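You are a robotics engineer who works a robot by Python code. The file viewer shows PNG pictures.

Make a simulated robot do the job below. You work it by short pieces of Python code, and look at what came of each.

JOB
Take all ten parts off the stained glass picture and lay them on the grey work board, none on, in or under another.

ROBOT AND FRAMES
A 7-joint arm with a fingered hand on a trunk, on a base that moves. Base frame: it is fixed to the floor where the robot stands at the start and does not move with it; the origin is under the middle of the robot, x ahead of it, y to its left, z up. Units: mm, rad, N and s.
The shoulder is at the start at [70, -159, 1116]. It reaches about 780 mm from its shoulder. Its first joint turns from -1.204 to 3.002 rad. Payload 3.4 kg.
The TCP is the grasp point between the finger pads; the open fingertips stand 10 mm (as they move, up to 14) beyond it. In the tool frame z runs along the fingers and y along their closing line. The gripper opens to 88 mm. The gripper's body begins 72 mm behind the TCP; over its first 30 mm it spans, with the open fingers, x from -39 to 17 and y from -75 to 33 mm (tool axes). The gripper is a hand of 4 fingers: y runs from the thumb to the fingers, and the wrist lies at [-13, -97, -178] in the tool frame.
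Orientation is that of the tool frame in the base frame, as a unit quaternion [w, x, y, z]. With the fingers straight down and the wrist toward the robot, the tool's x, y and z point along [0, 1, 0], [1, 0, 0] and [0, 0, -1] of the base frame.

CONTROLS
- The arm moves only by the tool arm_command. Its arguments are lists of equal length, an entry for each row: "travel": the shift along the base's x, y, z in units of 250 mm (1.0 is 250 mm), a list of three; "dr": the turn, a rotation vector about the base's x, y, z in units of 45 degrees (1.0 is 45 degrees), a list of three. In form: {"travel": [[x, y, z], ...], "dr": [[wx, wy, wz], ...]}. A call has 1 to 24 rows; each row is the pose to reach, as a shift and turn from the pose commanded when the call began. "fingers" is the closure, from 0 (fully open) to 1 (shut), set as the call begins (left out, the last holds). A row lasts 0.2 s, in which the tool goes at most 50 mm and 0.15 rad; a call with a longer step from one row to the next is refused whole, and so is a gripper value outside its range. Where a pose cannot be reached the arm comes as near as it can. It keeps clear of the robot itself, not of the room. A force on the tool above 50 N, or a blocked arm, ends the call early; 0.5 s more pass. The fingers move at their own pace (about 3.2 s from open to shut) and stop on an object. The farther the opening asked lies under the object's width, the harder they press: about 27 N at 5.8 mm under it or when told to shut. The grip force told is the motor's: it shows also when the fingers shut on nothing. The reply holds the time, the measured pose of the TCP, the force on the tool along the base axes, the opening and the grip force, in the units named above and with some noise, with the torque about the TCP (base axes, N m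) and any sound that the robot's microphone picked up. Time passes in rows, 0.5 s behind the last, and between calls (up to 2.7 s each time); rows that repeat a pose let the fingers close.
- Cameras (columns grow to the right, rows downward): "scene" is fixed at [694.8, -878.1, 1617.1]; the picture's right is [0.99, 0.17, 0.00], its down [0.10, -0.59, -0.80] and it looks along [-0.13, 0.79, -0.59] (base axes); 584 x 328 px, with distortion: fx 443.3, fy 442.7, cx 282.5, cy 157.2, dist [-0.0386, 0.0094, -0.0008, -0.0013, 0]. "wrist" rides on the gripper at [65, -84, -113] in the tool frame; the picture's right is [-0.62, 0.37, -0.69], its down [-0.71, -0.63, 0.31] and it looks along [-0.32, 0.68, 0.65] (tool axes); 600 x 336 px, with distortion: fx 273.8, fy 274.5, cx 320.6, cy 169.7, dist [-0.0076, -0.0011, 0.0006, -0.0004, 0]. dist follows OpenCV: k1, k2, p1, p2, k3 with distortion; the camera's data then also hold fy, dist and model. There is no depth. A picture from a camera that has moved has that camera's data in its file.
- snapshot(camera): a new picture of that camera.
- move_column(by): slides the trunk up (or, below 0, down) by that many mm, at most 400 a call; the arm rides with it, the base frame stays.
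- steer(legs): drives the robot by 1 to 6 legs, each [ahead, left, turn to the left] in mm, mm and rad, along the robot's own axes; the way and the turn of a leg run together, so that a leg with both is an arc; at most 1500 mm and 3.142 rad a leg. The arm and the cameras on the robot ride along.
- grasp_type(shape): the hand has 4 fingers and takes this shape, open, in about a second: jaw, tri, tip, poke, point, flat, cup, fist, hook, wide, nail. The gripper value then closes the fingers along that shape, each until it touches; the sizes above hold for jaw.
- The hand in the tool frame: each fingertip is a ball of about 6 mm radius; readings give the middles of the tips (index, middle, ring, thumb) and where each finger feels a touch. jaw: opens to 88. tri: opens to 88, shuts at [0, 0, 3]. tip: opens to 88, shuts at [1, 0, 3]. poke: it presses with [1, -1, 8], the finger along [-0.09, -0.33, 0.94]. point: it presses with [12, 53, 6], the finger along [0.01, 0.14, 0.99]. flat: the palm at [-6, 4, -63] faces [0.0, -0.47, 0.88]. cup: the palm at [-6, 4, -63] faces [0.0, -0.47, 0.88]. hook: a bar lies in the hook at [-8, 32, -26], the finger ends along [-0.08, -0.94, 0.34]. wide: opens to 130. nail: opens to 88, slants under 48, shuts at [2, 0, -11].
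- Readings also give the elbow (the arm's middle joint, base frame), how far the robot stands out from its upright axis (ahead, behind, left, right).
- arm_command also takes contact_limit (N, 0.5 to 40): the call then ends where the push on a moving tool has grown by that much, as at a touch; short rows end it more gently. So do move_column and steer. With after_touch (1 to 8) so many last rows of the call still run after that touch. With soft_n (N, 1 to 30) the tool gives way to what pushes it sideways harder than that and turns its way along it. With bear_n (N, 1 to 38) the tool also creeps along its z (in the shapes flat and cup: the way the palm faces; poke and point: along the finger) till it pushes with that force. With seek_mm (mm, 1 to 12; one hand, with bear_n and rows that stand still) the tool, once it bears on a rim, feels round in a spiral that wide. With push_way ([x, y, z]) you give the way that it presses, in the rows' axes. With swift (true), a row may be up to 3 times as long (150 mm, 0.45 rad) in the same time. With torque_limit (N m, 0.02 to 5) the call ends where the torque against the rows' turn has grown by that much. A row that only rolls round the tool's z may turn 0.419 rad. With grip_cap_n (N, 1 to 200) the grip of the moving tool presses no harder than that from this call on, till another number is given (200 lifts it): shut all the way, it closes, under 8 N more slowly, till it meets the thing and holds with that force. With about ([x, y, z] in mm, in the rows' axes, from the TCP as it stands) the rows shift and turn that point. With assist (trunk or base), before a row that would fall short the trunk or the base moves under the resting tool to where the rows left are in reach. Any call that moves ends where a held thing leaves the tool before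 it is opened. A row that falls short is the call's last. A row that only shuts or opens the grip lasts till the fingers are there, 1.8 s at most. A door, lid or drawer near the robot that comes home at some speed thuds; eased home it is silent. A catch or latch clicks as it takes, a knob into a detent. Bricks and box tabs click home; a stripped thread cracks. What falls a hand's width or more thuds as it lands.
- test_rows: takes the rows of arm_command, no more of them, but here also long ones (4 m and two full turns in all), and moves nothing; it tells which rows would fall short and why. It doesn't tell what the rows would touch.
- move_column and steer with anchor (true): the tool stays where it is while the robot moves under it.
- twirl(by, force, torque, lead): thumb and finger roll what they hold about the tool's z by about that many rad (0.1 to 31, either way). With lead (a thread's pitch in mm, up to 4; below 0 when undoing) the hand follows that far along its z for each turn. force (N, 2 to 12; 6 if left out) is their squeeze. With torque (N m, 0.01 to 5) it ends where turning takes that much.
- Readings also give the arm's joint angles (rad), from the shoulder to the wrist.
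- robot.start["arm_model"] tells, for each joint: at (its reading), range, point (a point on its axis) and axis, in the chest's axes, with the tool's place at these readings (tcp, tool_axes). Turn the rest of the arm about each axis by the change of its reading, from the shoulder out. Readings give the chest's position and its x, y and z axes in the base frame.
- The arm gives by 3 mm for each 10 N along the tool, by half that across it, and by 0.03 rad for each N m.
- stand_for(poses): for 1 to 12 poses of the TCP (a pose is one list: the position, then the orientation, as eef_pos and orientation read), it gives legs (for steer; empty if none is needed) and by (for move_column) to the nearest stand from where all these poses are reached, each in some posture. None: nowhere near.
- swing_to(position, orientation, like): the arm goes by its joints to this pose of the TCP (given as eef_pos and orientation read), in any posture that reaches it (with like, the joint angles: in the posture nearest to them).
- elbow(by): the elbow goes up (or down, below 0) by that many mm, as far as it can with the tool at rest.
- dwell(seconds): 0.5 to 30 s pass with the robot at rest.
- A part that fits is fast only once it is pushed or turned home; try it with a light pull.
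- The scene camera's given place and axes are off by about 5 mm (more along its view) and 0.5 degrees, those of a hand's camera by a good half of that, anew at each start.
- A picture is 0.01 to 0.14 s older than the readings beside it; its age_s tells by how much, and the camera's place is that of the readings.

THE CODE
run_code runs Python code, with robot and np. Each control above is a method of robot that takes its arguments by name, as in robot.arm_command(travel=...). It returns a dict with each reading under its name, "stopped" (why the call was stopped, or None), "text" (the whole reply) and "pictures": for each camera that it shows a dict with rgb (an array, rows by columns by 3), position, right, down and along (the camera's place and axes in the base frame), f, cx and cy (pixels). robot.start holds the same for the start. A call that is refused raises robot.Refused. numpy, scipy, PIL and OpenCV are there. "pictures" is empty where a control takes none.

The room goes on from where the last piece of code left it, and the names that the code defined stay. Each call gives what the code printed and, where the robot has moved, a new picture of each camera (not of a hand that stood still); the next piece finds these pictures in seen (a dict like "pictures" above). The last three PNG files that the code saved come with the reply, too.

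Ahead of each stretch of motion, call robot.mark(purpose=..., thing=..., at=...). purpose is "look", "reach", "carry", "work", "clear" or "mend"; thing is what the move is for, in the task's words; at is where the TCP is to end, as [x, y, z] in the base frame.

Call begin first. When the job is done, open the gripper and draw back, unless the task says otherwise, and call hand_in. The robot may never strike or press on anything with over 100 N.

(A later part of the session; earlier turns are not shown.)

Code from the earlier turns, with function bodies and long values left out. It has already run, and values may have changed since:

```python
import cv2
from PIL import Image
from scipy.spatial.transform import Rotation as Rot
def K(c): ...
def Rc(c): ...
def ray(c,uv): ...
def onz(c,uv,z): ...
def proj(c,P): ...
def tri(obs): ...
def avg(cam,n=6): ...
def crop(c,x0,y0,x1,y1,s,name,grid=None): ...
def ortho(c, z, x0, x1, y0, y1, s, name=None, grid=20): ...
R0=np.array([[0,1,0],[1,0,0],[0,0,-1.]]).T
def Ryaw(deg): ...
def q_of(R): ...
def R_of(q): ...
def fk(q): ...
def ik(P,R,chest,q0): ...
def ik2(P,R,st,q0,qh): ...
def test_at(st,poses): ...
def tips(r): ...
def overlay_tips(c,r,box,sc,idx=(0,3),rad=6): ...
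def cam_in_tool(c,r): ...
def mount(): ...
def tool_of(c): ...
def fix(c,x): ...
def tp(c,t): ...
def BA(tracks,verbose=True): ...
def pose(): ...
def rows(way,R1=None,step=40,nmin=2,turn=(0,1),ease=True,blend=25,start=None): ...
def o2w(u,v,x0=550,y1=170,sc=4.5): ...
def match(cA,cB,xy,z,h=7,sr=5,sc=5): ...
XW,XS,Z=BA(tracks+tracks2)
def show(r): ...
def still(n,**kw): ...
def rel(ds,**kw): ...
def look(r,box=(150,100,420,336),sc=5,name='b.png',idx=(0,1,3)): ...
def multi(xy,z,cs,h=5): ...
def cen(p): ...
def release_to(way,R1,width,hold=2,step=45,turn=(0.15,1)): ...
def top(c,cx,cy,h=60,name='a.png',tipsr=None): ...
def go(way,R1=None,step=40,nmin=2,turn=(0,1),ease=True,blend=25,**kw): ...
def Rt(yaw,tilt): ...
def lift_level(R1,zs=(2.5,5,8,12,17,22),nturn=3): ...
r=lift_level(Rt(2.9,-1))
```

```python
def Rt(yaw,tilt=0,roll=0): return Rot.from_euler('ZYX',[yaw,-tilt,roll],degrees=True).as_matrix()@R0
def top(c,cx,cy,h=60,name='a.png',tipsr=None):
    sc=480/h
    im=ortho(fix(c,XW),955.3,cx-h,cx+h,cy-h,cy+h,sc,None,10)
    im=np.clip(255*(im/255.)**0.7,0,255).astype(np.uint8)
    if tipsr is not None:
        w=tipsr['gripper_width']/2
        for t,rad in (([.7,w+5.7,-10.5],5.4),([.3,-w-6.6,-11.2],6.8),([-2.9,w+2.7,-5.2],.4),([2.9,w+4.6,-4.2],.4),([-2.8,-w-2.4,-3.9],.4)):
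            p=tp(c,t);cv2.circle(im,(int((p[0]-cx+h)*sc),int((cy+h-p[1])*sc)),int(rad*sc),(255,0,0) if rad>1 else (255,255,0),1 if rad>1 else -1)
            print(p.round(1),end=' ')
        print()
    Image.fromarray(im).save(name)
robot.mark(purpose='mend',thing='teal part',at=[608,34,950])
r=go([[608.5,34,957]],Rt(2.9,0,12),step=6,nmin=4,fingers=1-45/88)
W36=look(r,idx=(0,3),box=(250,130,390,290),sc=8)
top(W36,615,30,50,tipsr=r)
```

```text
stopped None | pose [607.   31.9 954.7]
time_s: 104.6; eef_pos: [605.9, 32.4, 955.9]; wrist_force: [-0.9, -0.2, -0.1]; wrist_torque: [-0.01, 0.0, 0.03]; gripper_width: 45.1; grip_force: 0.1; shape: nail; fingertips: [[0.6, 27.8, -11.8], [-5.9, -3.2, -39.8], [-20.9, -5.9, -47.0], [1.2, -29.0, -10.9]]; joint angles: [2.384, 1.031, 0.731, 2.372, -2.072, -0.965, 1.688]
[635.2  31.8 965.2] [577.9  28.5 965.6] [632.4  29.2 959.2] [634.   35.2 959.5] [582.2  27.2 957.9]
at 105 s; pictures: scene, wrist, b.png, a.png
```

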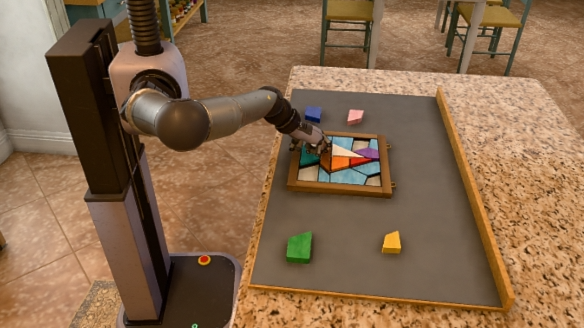

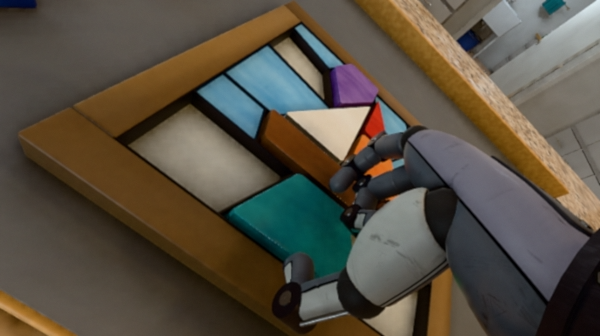

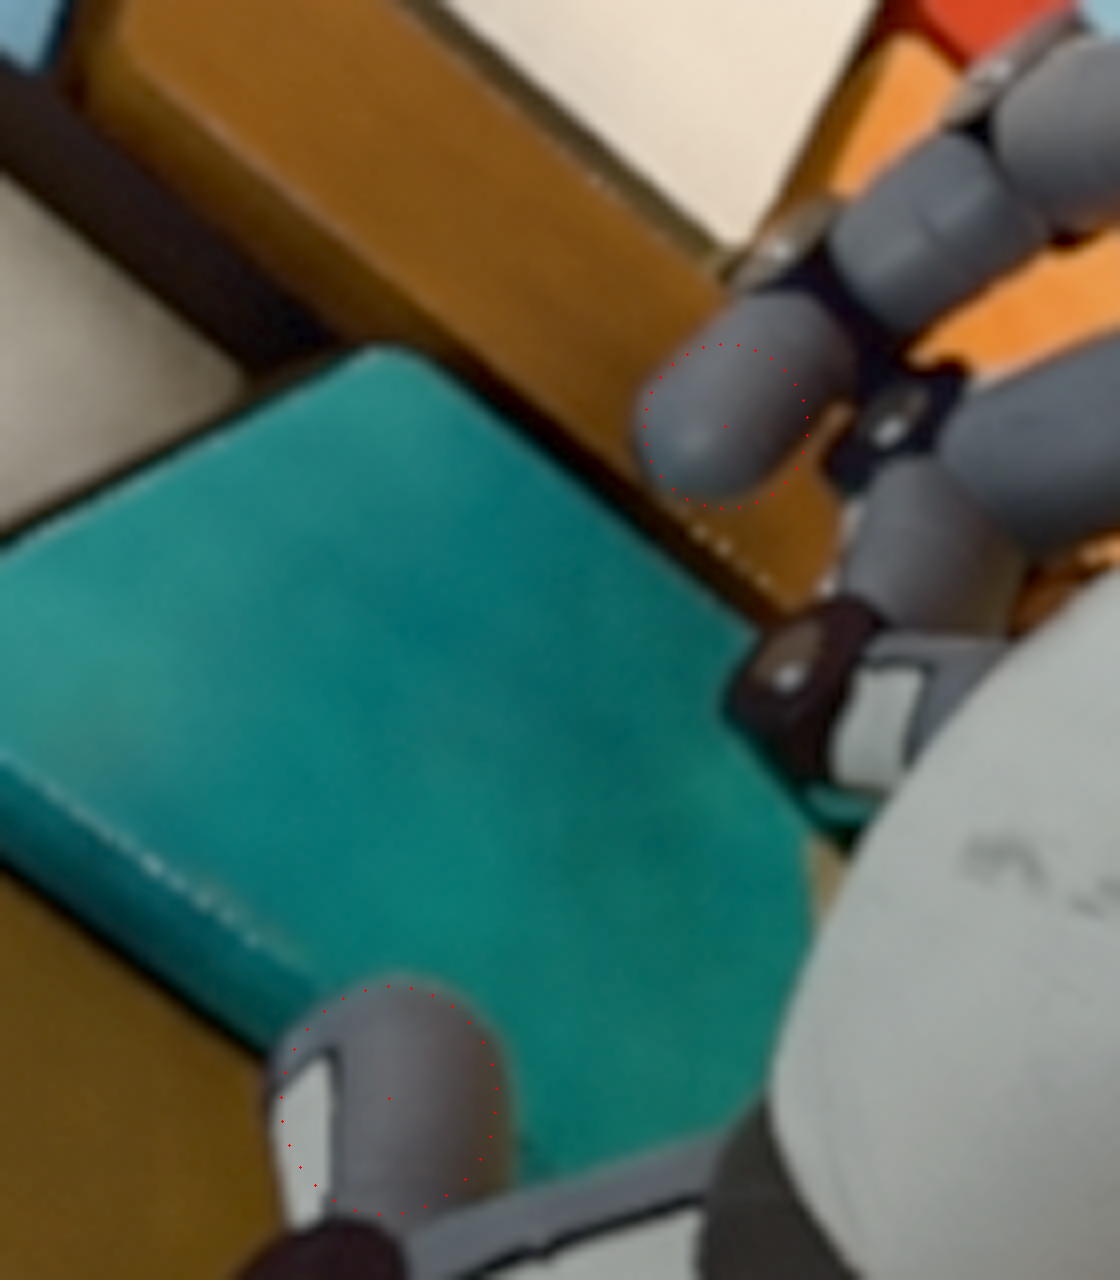

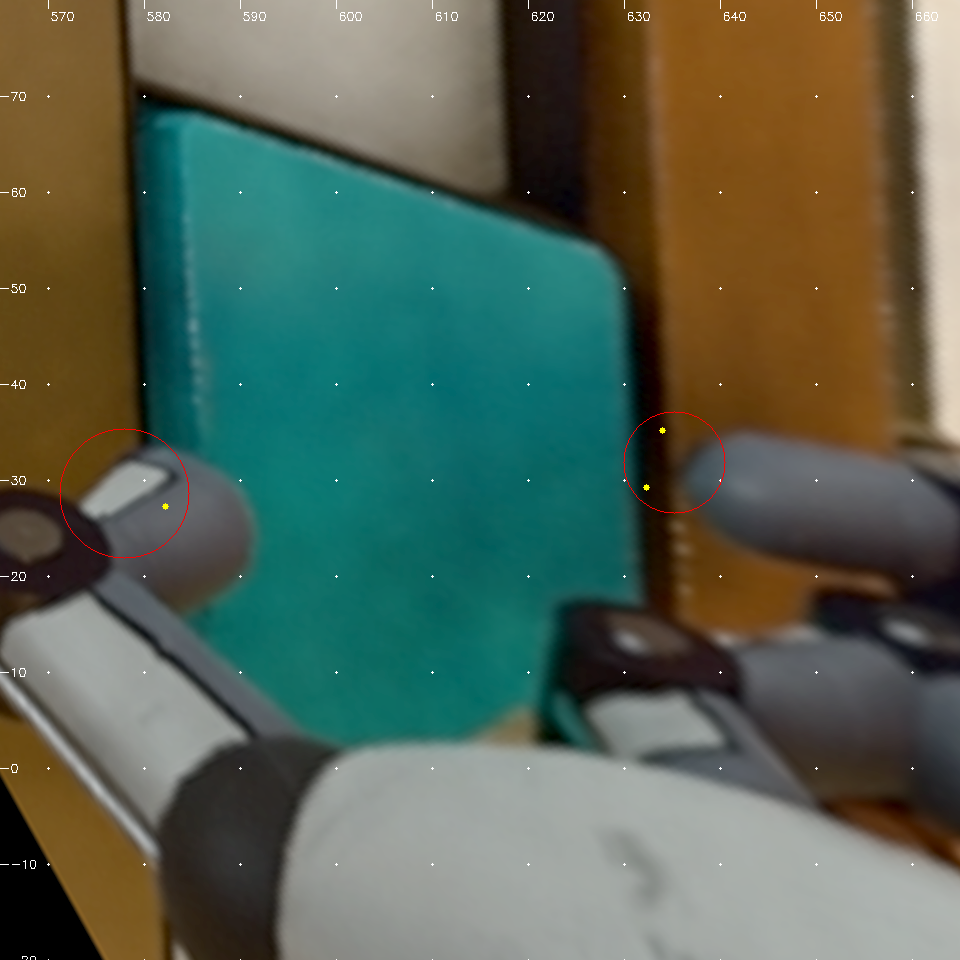

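```python
r=rel([[1.3,1,-2],[1.3,1,-3.5]]+[[1.3,1,-4]]*4,bear_n=7)
W37=look(r,idx=(0,3),box=(250,130,390,290),sc=8,name='c.png')
top(W37,615,30,50,tipsr=r)
r=still(4,fingers=1-36/88,bear_n=7,grip_cap_n=10)
W38=look(r,idx=(0,3),box=(250,130,390,290),sc=8)
```

```text
stopped None | pose [609.6  35.2 950. ]
time_s: 106.3; eef_pos: [607.8, 33.5, 949.9]; wrist_force: [-0.9, -0.6, 8.5]; mean force: [-0.23, -0.68, 8.06]; wrist_torque: [-0.04, -0.26, -0.03]; gripper_width: 44.2; grip_force: 0.0; shape: nail; fingertips: [[0.6, 27.8, -11.8], [-5.9, -3.2, -39.8], [-20.9, -5.9, -47.0], [1.2, -29.0, -10.9]]; touch: [[-3.9, 27.0, -5.7], -, -, -]; joint angles: [2.36, 1.019, 0.728, 2.367, -2.117, -0.956, 1.721]
[637.3  35.1 960.9] [580.9  31.7 960.5] [634.5  32.5 954.9] [636.1  38.5 955.1] [585.3  30.4 952.8] 
stopped None | pose [609.5  33.1 949.2]
time_s: 107.5; eef_pos: [608.8, 33.8, 950.3]; wrist_force: [-0.4, -1.8, 6.8]; mean force: [-0.82, -1.11, 6.59]; wrist_torque: [0.0, -0.08, 0.01]; gripper_width: 40.4; grip_force: 10.0; shape: nail; fingertips: [[1.5, 25.6, -10.6], [-7.2, -2.9, -47.5], [-21.4, -4.9, -52.1], [0.4, -27.2, -10.9]]; touch: [[-2.1, 25.0, -5.9], -, -, [-2.3, -23.1, -4.9]]; joint angles: [2.361, 1.016, 0.728, 2.36, -2.1, -0.955, 1.71]
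at 108 s; pictures: scene, wrist, c.png, a.png, b.png
```

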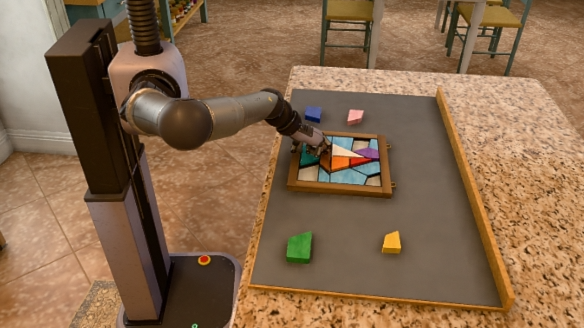

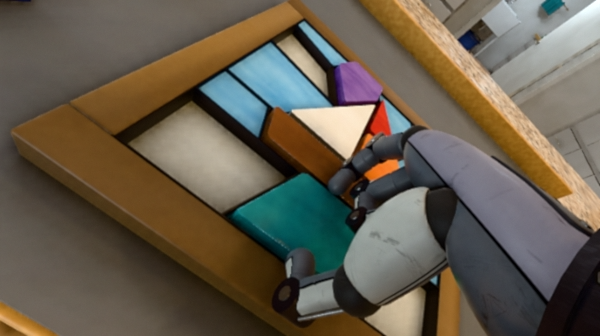

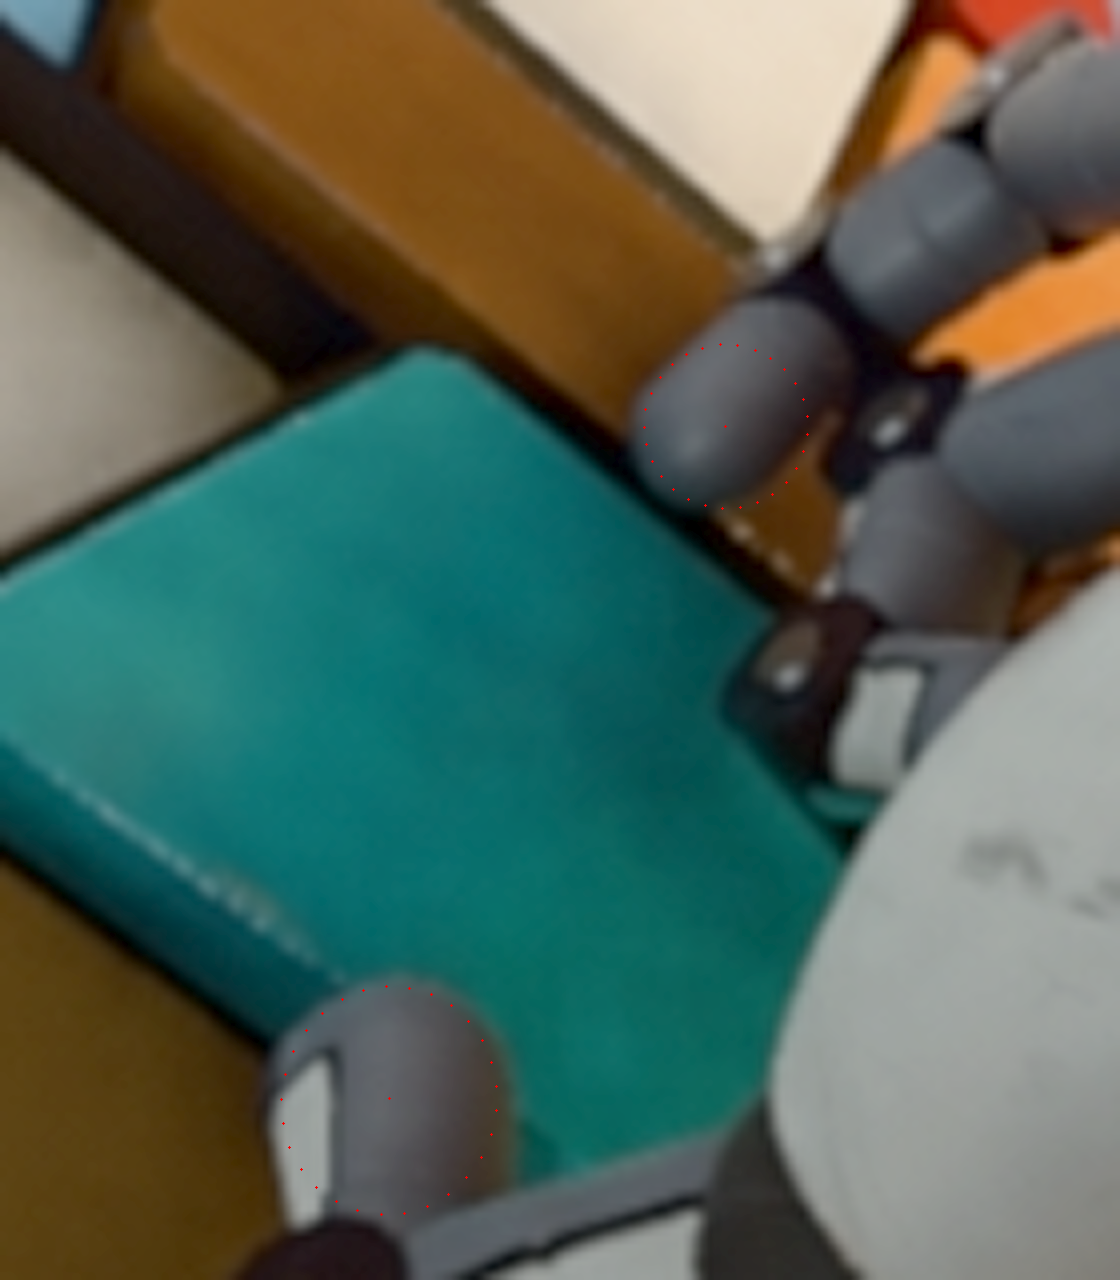

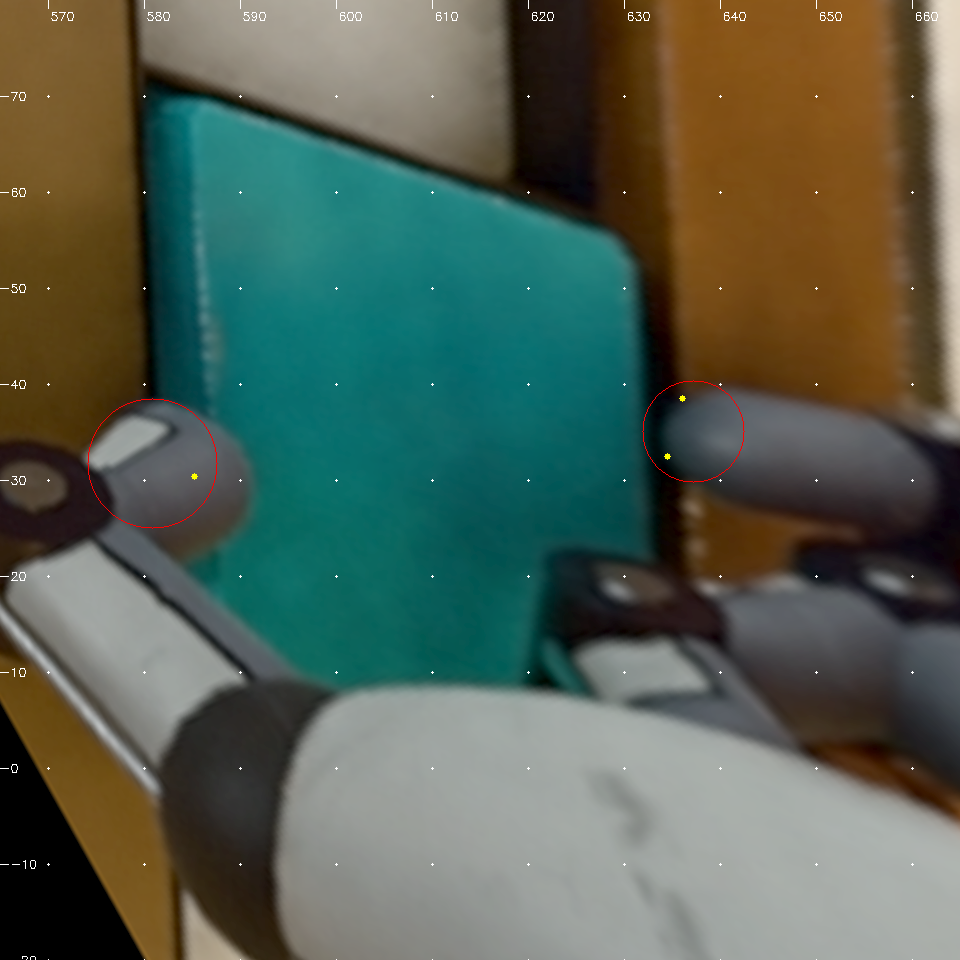

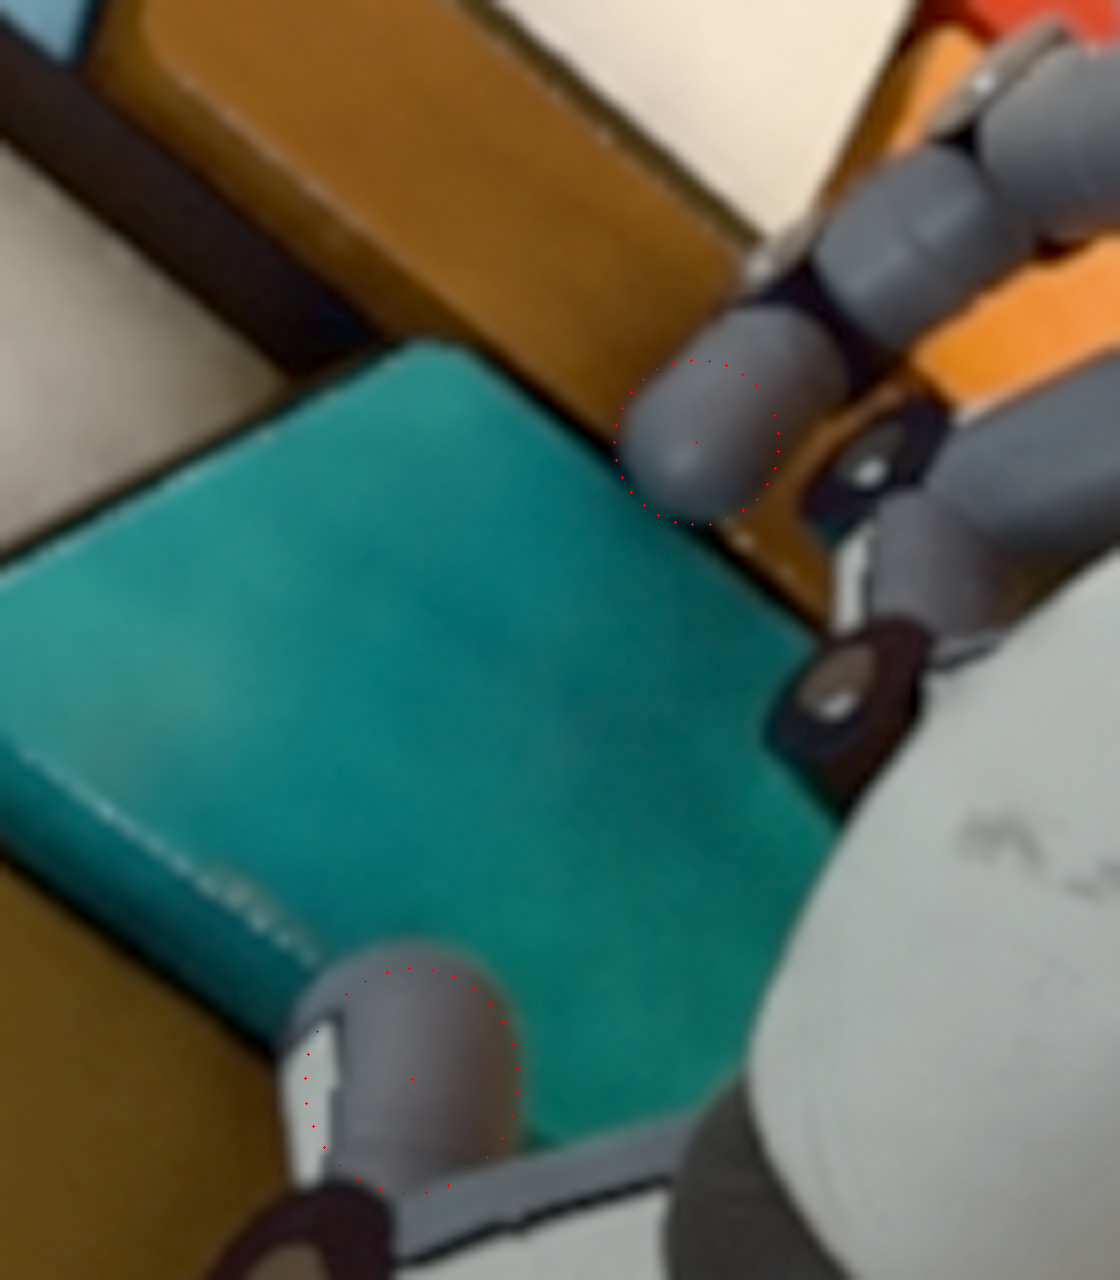

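```python
robot.mark(purpose='carry',thing='teal part',at=[600,-165,942])
r=rel([[0,0,z] for z in (2,4.5,7.5,11,15,19,23,27)])
W39=look(r,idx=(0,3))
crop(avg('scene',4),275,115,355,190,12,'c.png',10)
```

```text
stopped None | pose [609.1  33.4 974. ]
time_s: 109.7; eef_pos: [608.7, 33.6, 973.4]; wrist_force: [0.1, -0.6, -0.3]; wrist_torque: [0.0, -0.01, 0.01]; gripper_width: 39.9; grip_force: 9.7; shape: nail; fingertips: [[0.6, 24.9, -9.9], [-6.7, -2.7, -49.0], [-20.4, -2.7, -55.0], [0.4, -27.2, -10.9]]; touch: [[-3.5, 23.2, -5.2], -, -, [-1.3, -22.7, -4.2]]; joint angles: [2.433, 1.026, 0.749, 2.354, -1.983, -0.976, 1.637]
at 110 s; pictures: scene, wrist, b.png, c.png
```

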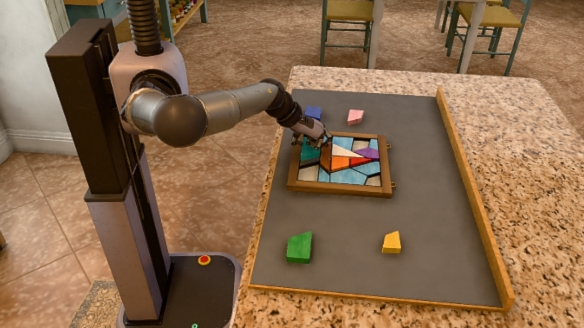

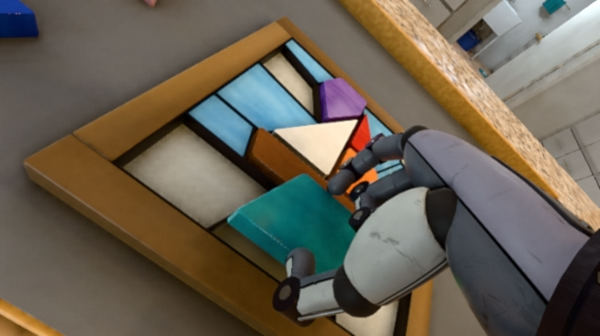

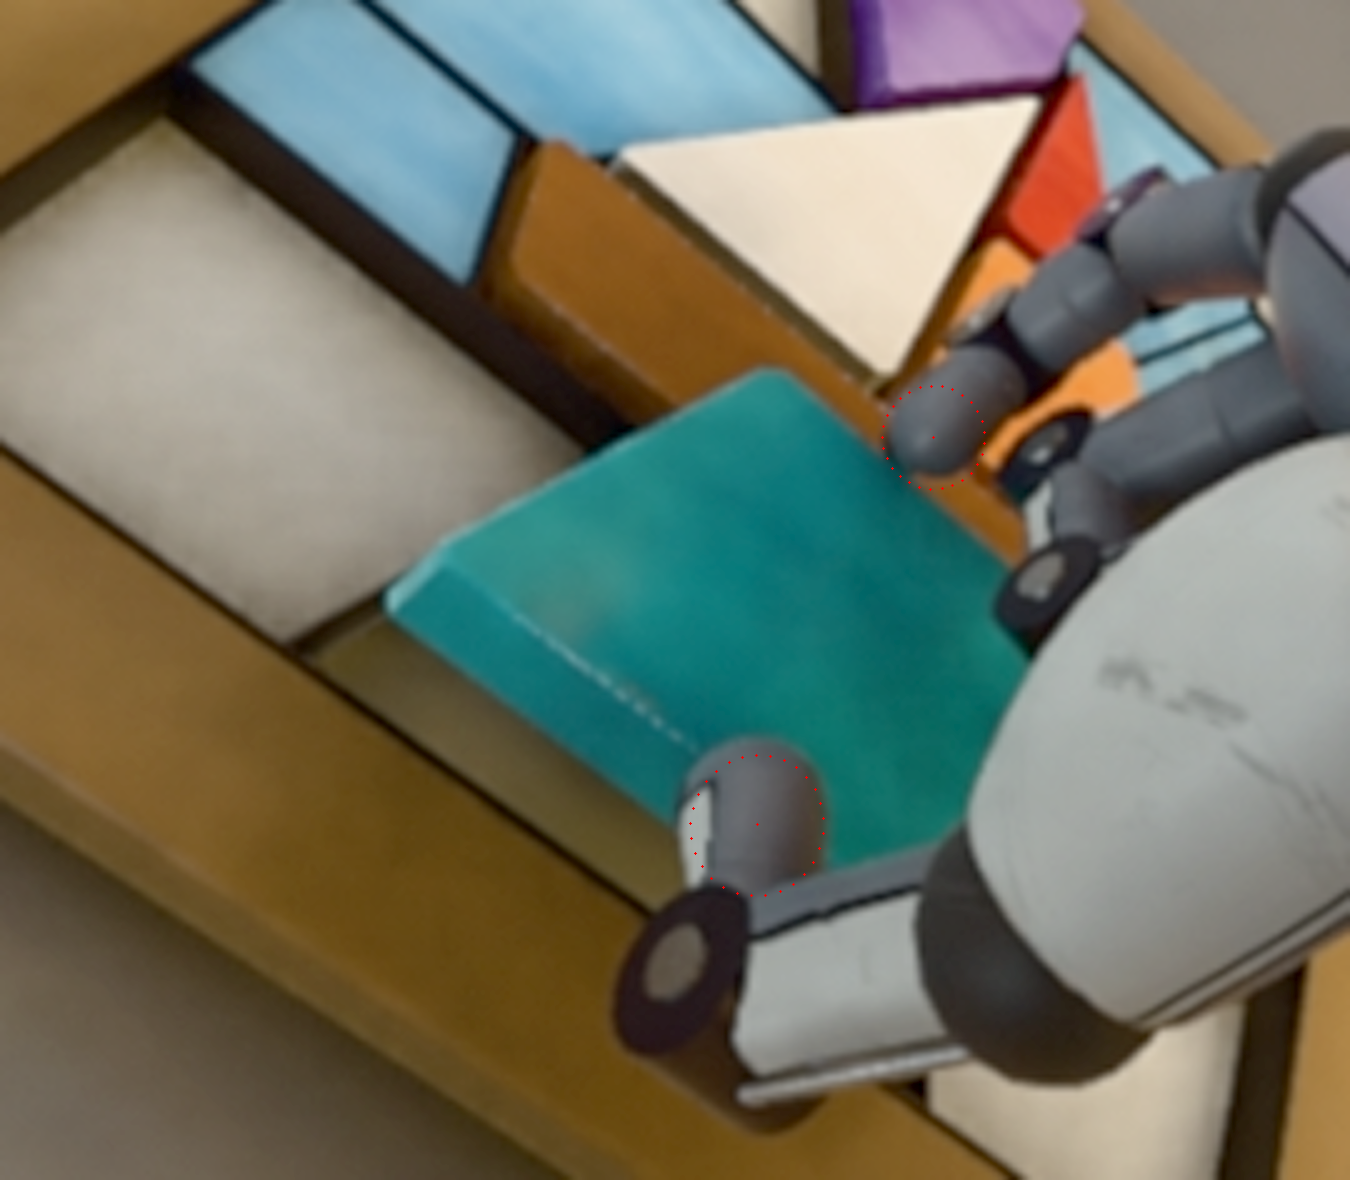

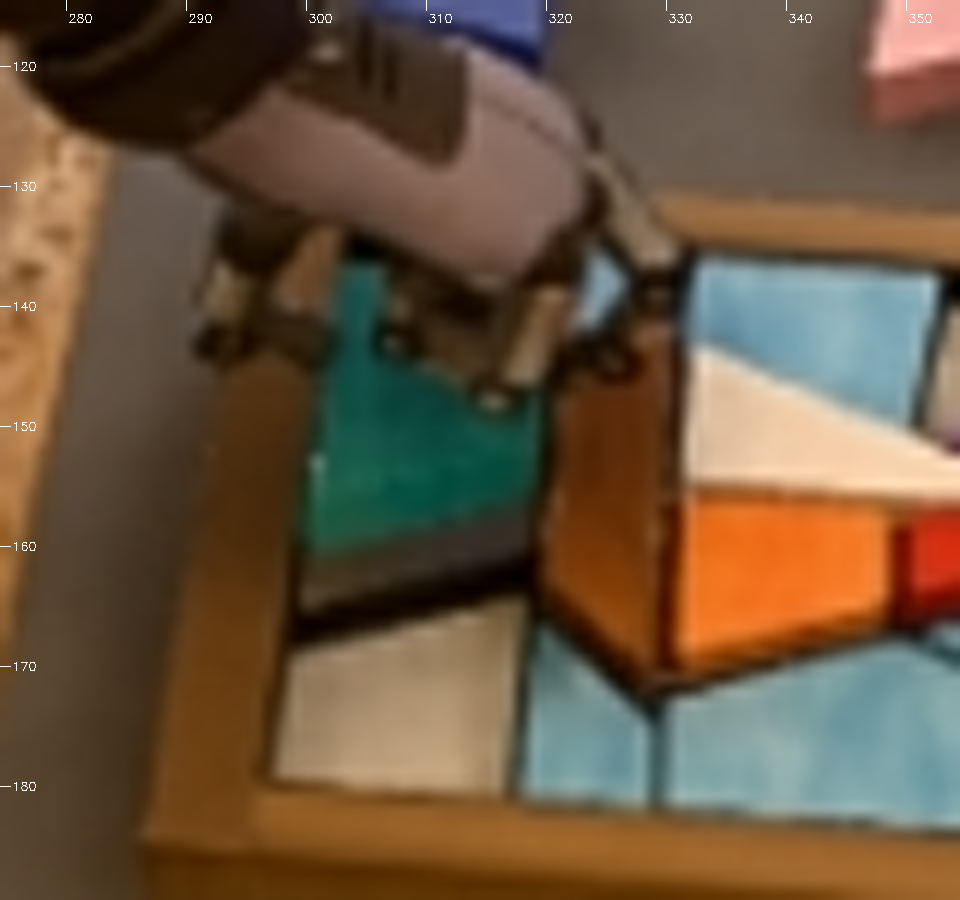

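```python
r=go([[603,-150,975],[600,-163,951]],None,step=26,blend=20)
assert r['stopped'] is None
r=rel([[0,0,-z] for z in (3,5.5,7.5,9)],contact_limit=2)
W40=look(r,idx=(0,3))
```

```text
stopped None | pose [ 598.9 -162.   949.1]
time_s: 112.5; eef_pos: [597.2, -163.4, 948.8]; wrist_force: [0.1, -1.1, -1.2]; wrist_torque: [0.02, -0.02, 0.0]; gripper_width: 39.9; grip_force: 10.5; shape: nail; fingertips: [[0.6, 24.9, -9.9], [-6.7, -2.7, -49.0], [-20.4, -2.7, -55.0], [0.4, -27.2, -10.9]]; touch: [[-2.8, 23.7, -5.6], -, -, [-3.8, -23.6, -4.8]]; joint angles: [2.585, 2.035, 0.792, 2.299, -1.937, -1.311, 0.602]
stopped stopped in row 4: the force on the tool changed by as much as was asked; the commanded pose now lies on the row's line, as far along as the tool got | pose [ 600.5 -162.4  942. ]
time_s: 114.1; eef_pos: [599.0, -162.2, 944.0]; wrist_force: [0.9, -0.3, -0.7]; wrist_torque: [0.02, 0.0, 0.01]; gripper_width: 40.0; grip_force: 9.4; shape: nail; fingertips: [[1.1, 25.9, -11.3], [-6.7, -2.7, -49.0], [-20.4, -2.7, -55.0], [0.4, -27.2, -10.9]]; touch: [[-3.2, 22.8, -6.2], -, -, [-3.4, -23.0, -3.5]]; joint angles: [2.573, 2.04, 0.777, 2.299, -1.955, -1.29, 0.6]; stopped in row 4: the force on the tool changed by as much as was asked; the commanded pose now lies on the row's line, as far along as the tool got
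at 114 s; pictures: scene, wrist, b.png
```

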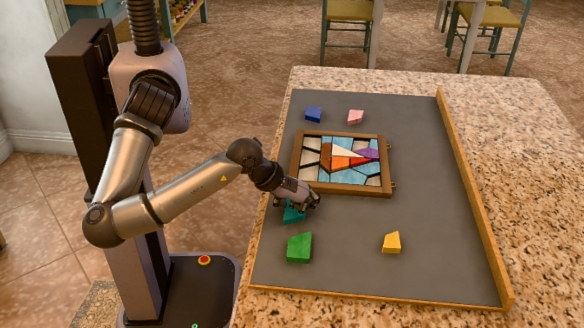

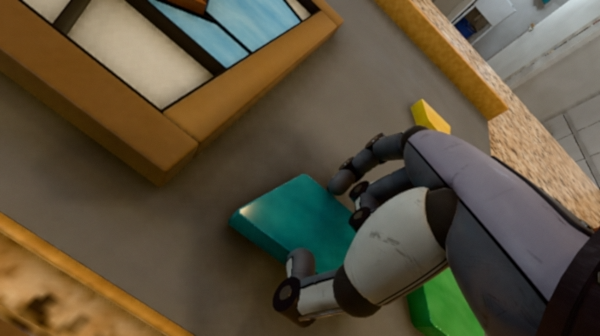

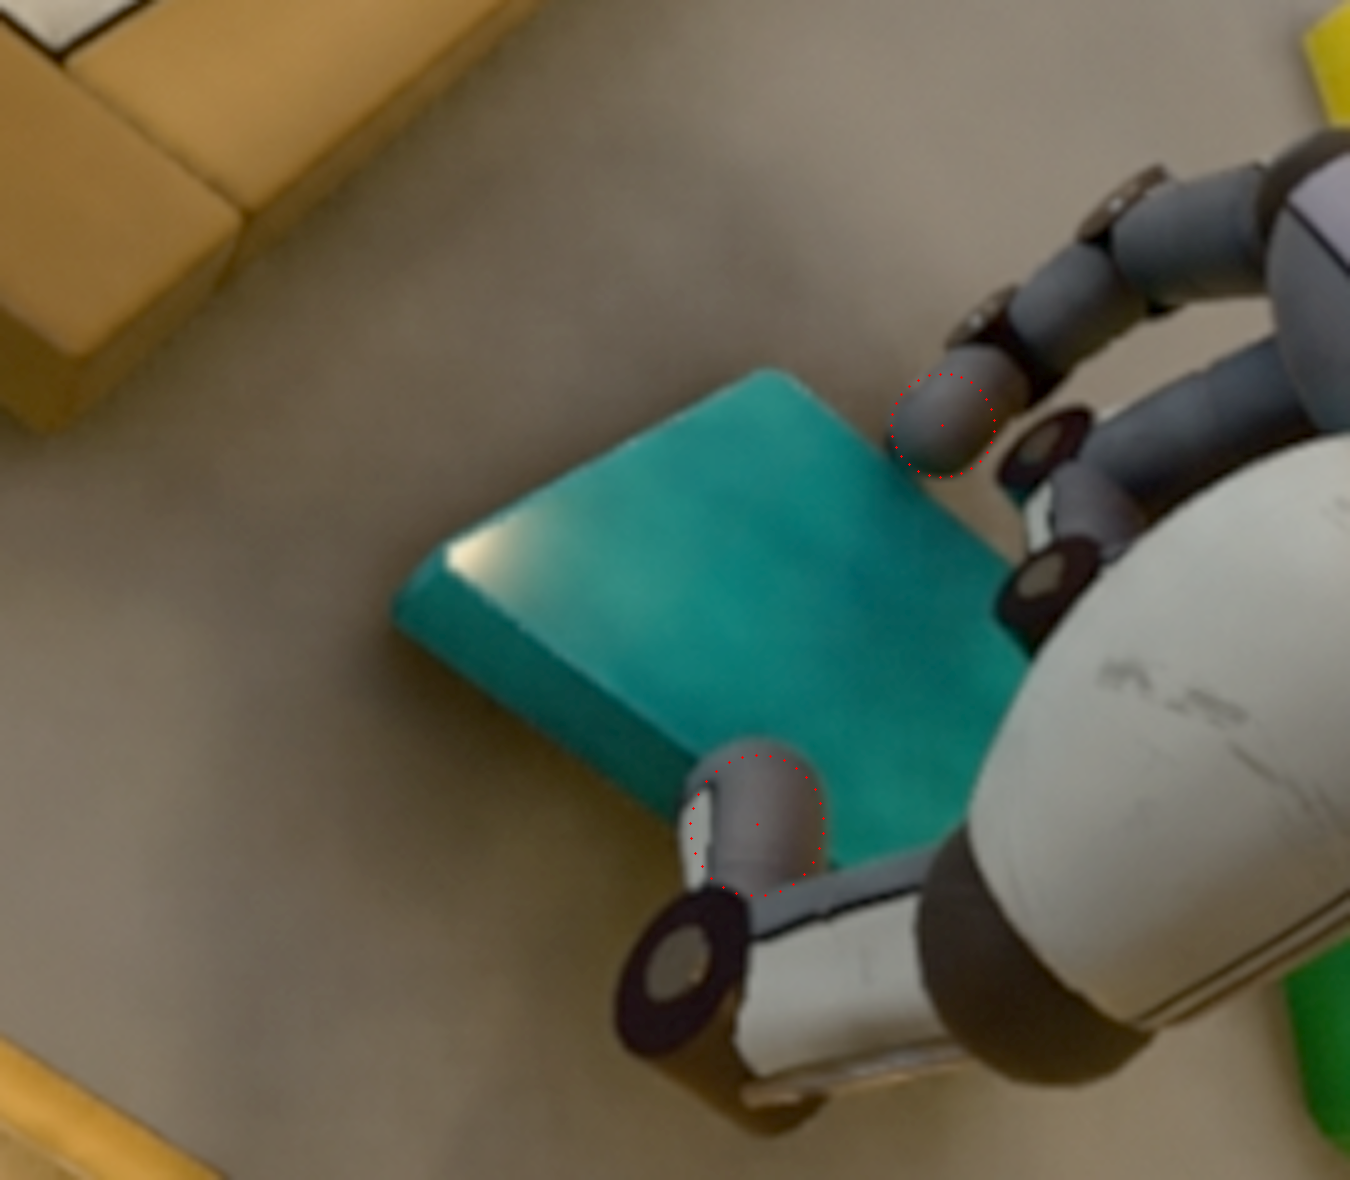

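```python
robot.mark(purpose='clear',thing='teal part',at=[600,-162,955])
r=rel([[0,0,0],[0,0,0],[0,0,4],[0,0,12]],fingers=1-47/88)
robot.mark(purpose='reach',thing='brown part',at=[648,36,950])
r=go([[605,-142,974],[643,15,974],[648,36,956]],Rt(2.9,0,12),step=45,blend=25,fingers=1-24/88)
W41=look(r,idx=(0,3))
top(W41,648,35,70,tipsr=r)
```

```text
stopped None | pose [ 600.3 -160.5  955.7]
time_s: 116.0; eef_pos: [599.7, -161.7, 956.3]; wrist_force: [0.2, 0.4, 0.0]; wrist_torque: [0.0, 0.01, 0.02]; gripper_width: 46.5; grip_force: 0.1; shape: nail; fingertips: [[-0.8, 29.5, -10.7], [-6.5, -2.9, -40.1], [-21.3, -5.6, -47.1], [0.9, -30.9, -11.5]]; joint angles: [2.585, 2.019, 0.805, 2.297, -1.923, -1.316, 0.611]
stopped None | pose [648.4  34.3 956.4]
time_s: 118.0; eef_pos: [648.0, 31.9, 955.5]; wrist_force: [-0.6, -0.5, -0.3]; wrist_torque: [0.04, -0.02, -0.02]; gripper_width: 24.1; grip_force: 0.1; shape: nail; fingertips: [[2.2, 18.2, -9.7], [-6.5, -2.9, -40.1], [-21.3, -5.6, -47.1], [1.6, -18.3, -11.7]]; joint angles: [2.342, 0.958, 0.731, 2.204, -2.009, -0.876, 1.602]
[666.2  33.7 966.8] [629.8  31.4 967.5] [663.3  31.1 960.9] [664.9  37.1 961.1] [634.1  30.1 959.7]
at 118 s; pictures: scene, wrist, b.png, a.png
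```

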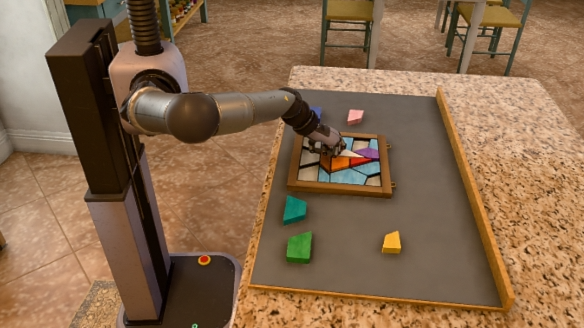

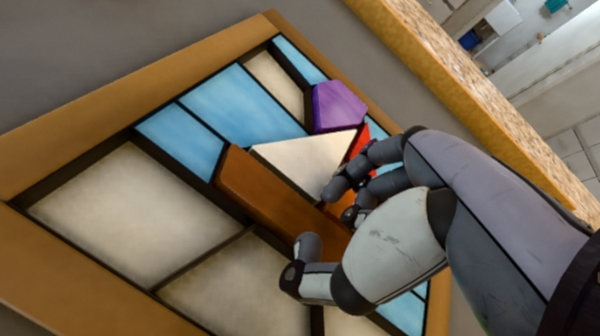

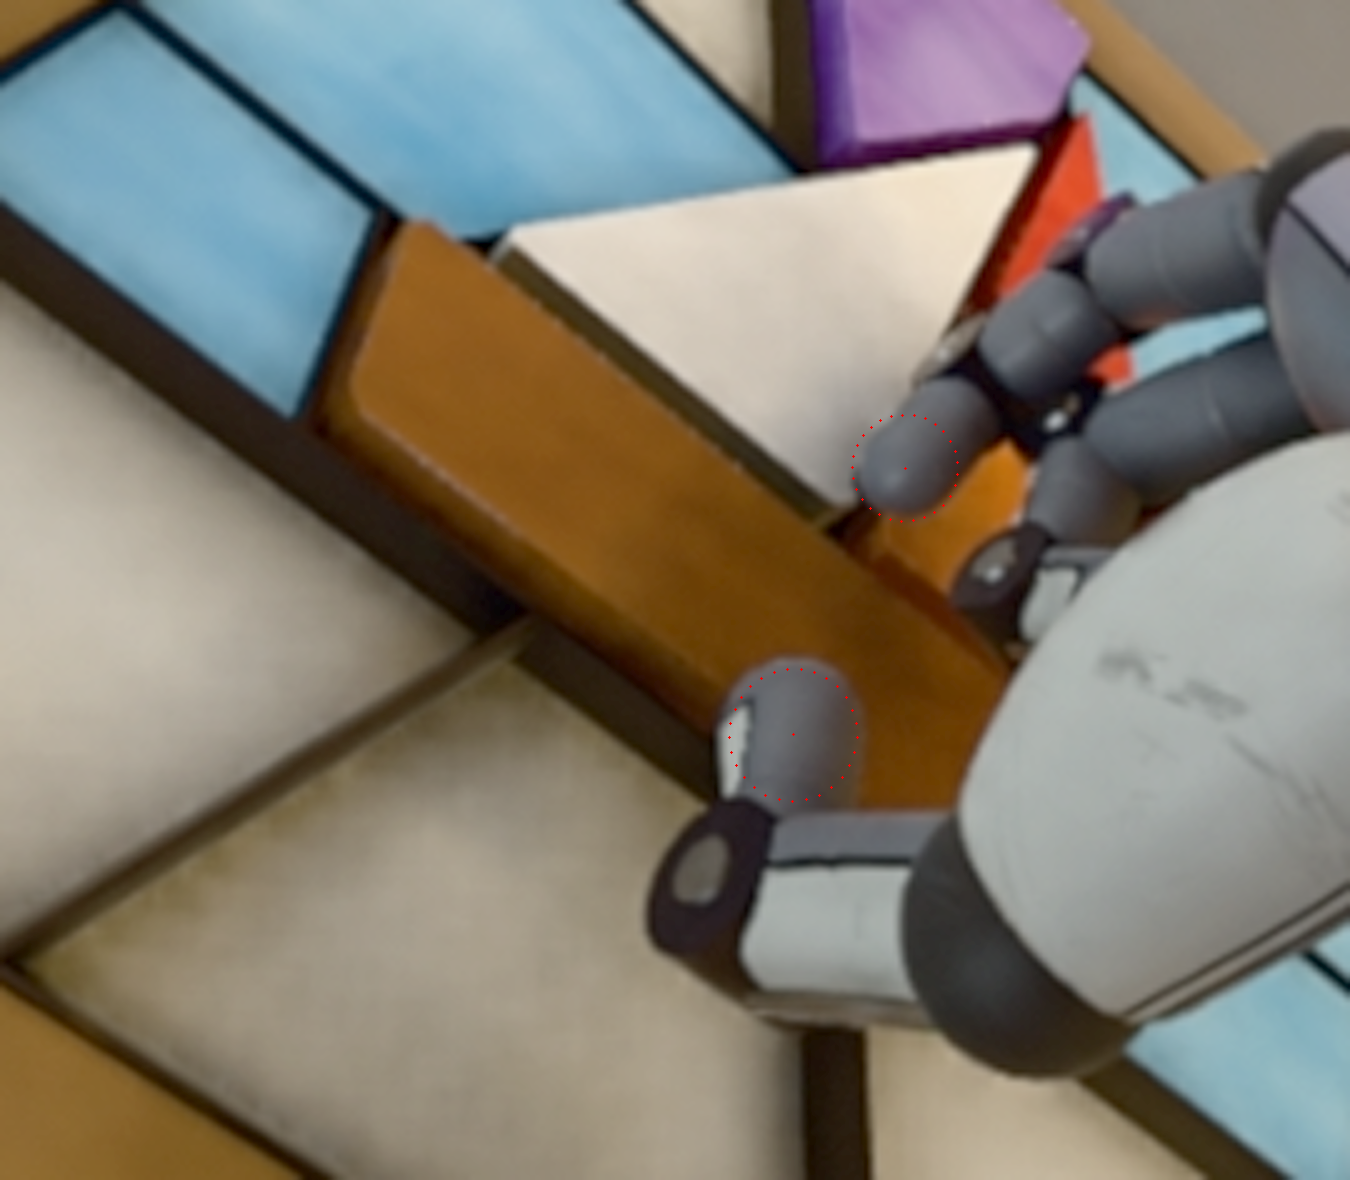

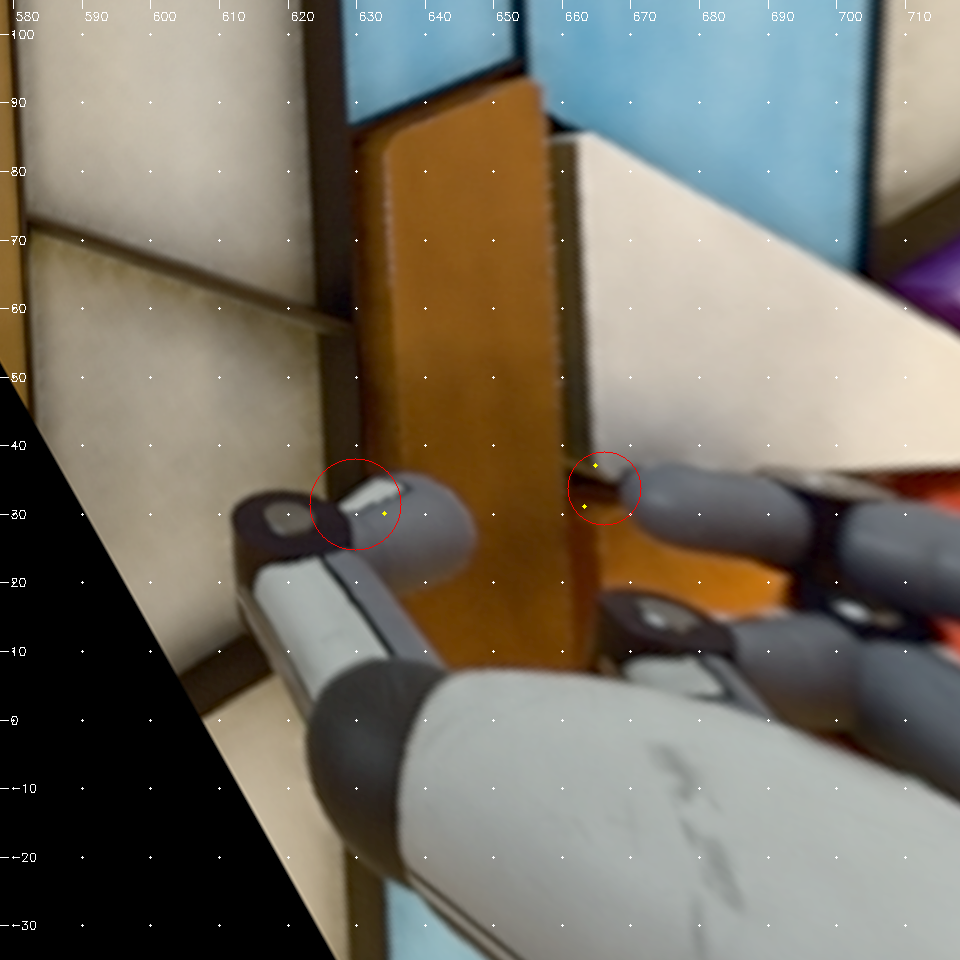

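```python
r=rel([[-.2,2.2,-1.5],[-.3,2.8,-3.5],[-.3,2.8,-5]]+[[-.3,2.8,-5]]*3,bear_n=7)
r=still(4,fingers=1-13/88,bear_n=7,grip_cap_n=10)
W42=look(r,idx=(0,3),box=(250,130,390,290),sc=8,name='c.png')
top(W42,648,35,70,tipsr=r)
if 16<r['gripper_width']<21 and r['grip_force']>7:
    robot.mark(purpose='carry',thing='brown part',at=[690,-185,942])
    r=rel([[0,0,z] for z in (2,4.5,7.5,11,15,19,24,30,35)])
    W43=look(r,idx=(0,3))
```

```text
stopped None | pose [649.4  37.9 950.7]
time_s: 119.9; eef_pos: [648.3, 36.5, 951.4]; wrist_force: [0.4, -0.8, 9.1]; mean force: [0.77, -0.86, 9.29]; wrist_torque: [-0.02, 0.04, 0.02]; gripper_width: 23.3; grip_force: 0.0; shape: nail; fingertips: [[2.2, 18.2, -9.7], [-6.5, -2.9, -40.1], [-21.3, -5.6, -47.1], [1.0, -17.8, -11.4]]; touch: [[-0.7, 15.5, -5.6], -, -, [-2.4, -13.3, -5.2]]; joint angles: [2.323, 0.941, 0.733, 2.203, -2.039, -0.867, 1.634]
stopped stopped in row 2: the held thing left the tool; the commanded pose is now the measured one | pose [651.4  36.3 951.1]
time_s: 121.8; eef_pos: [651.0, 36.7, 950.6]; wrist_force: [0.1, 0.0, 4.0]; mean force: [7.41, 0.9, 5.94]; wrist_torque: [-0.01, 0.02, 0.04]; gripper_width: 14.3; grip_force: 0.0; shape: nail; fingertips: [[2.9, 13.6, -9.8], [-7.0, -5.0, -39.6], [-21.1, -6.8, -45.6], [1.8, -13.7, -12.5]]; touch: [[1.6, 13.1, -4.3], -, -, [-0.9, -8.8, -4.9]]; joint angles: [2.323, 0.939, 0.733, 2.196, -2.037, -0.862, 1.63]; stopped in row 2: the held thing left the tool; the commanded pose is now the measured one
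[664.2  35.4 961.6] [637.7  33.6 962. ] [661.4  32.9 955.6] [663.   38.8 955.8] [642.   32.3 954.2]
at 122 s; pictures: scene, wrist, c.png, a.png
```

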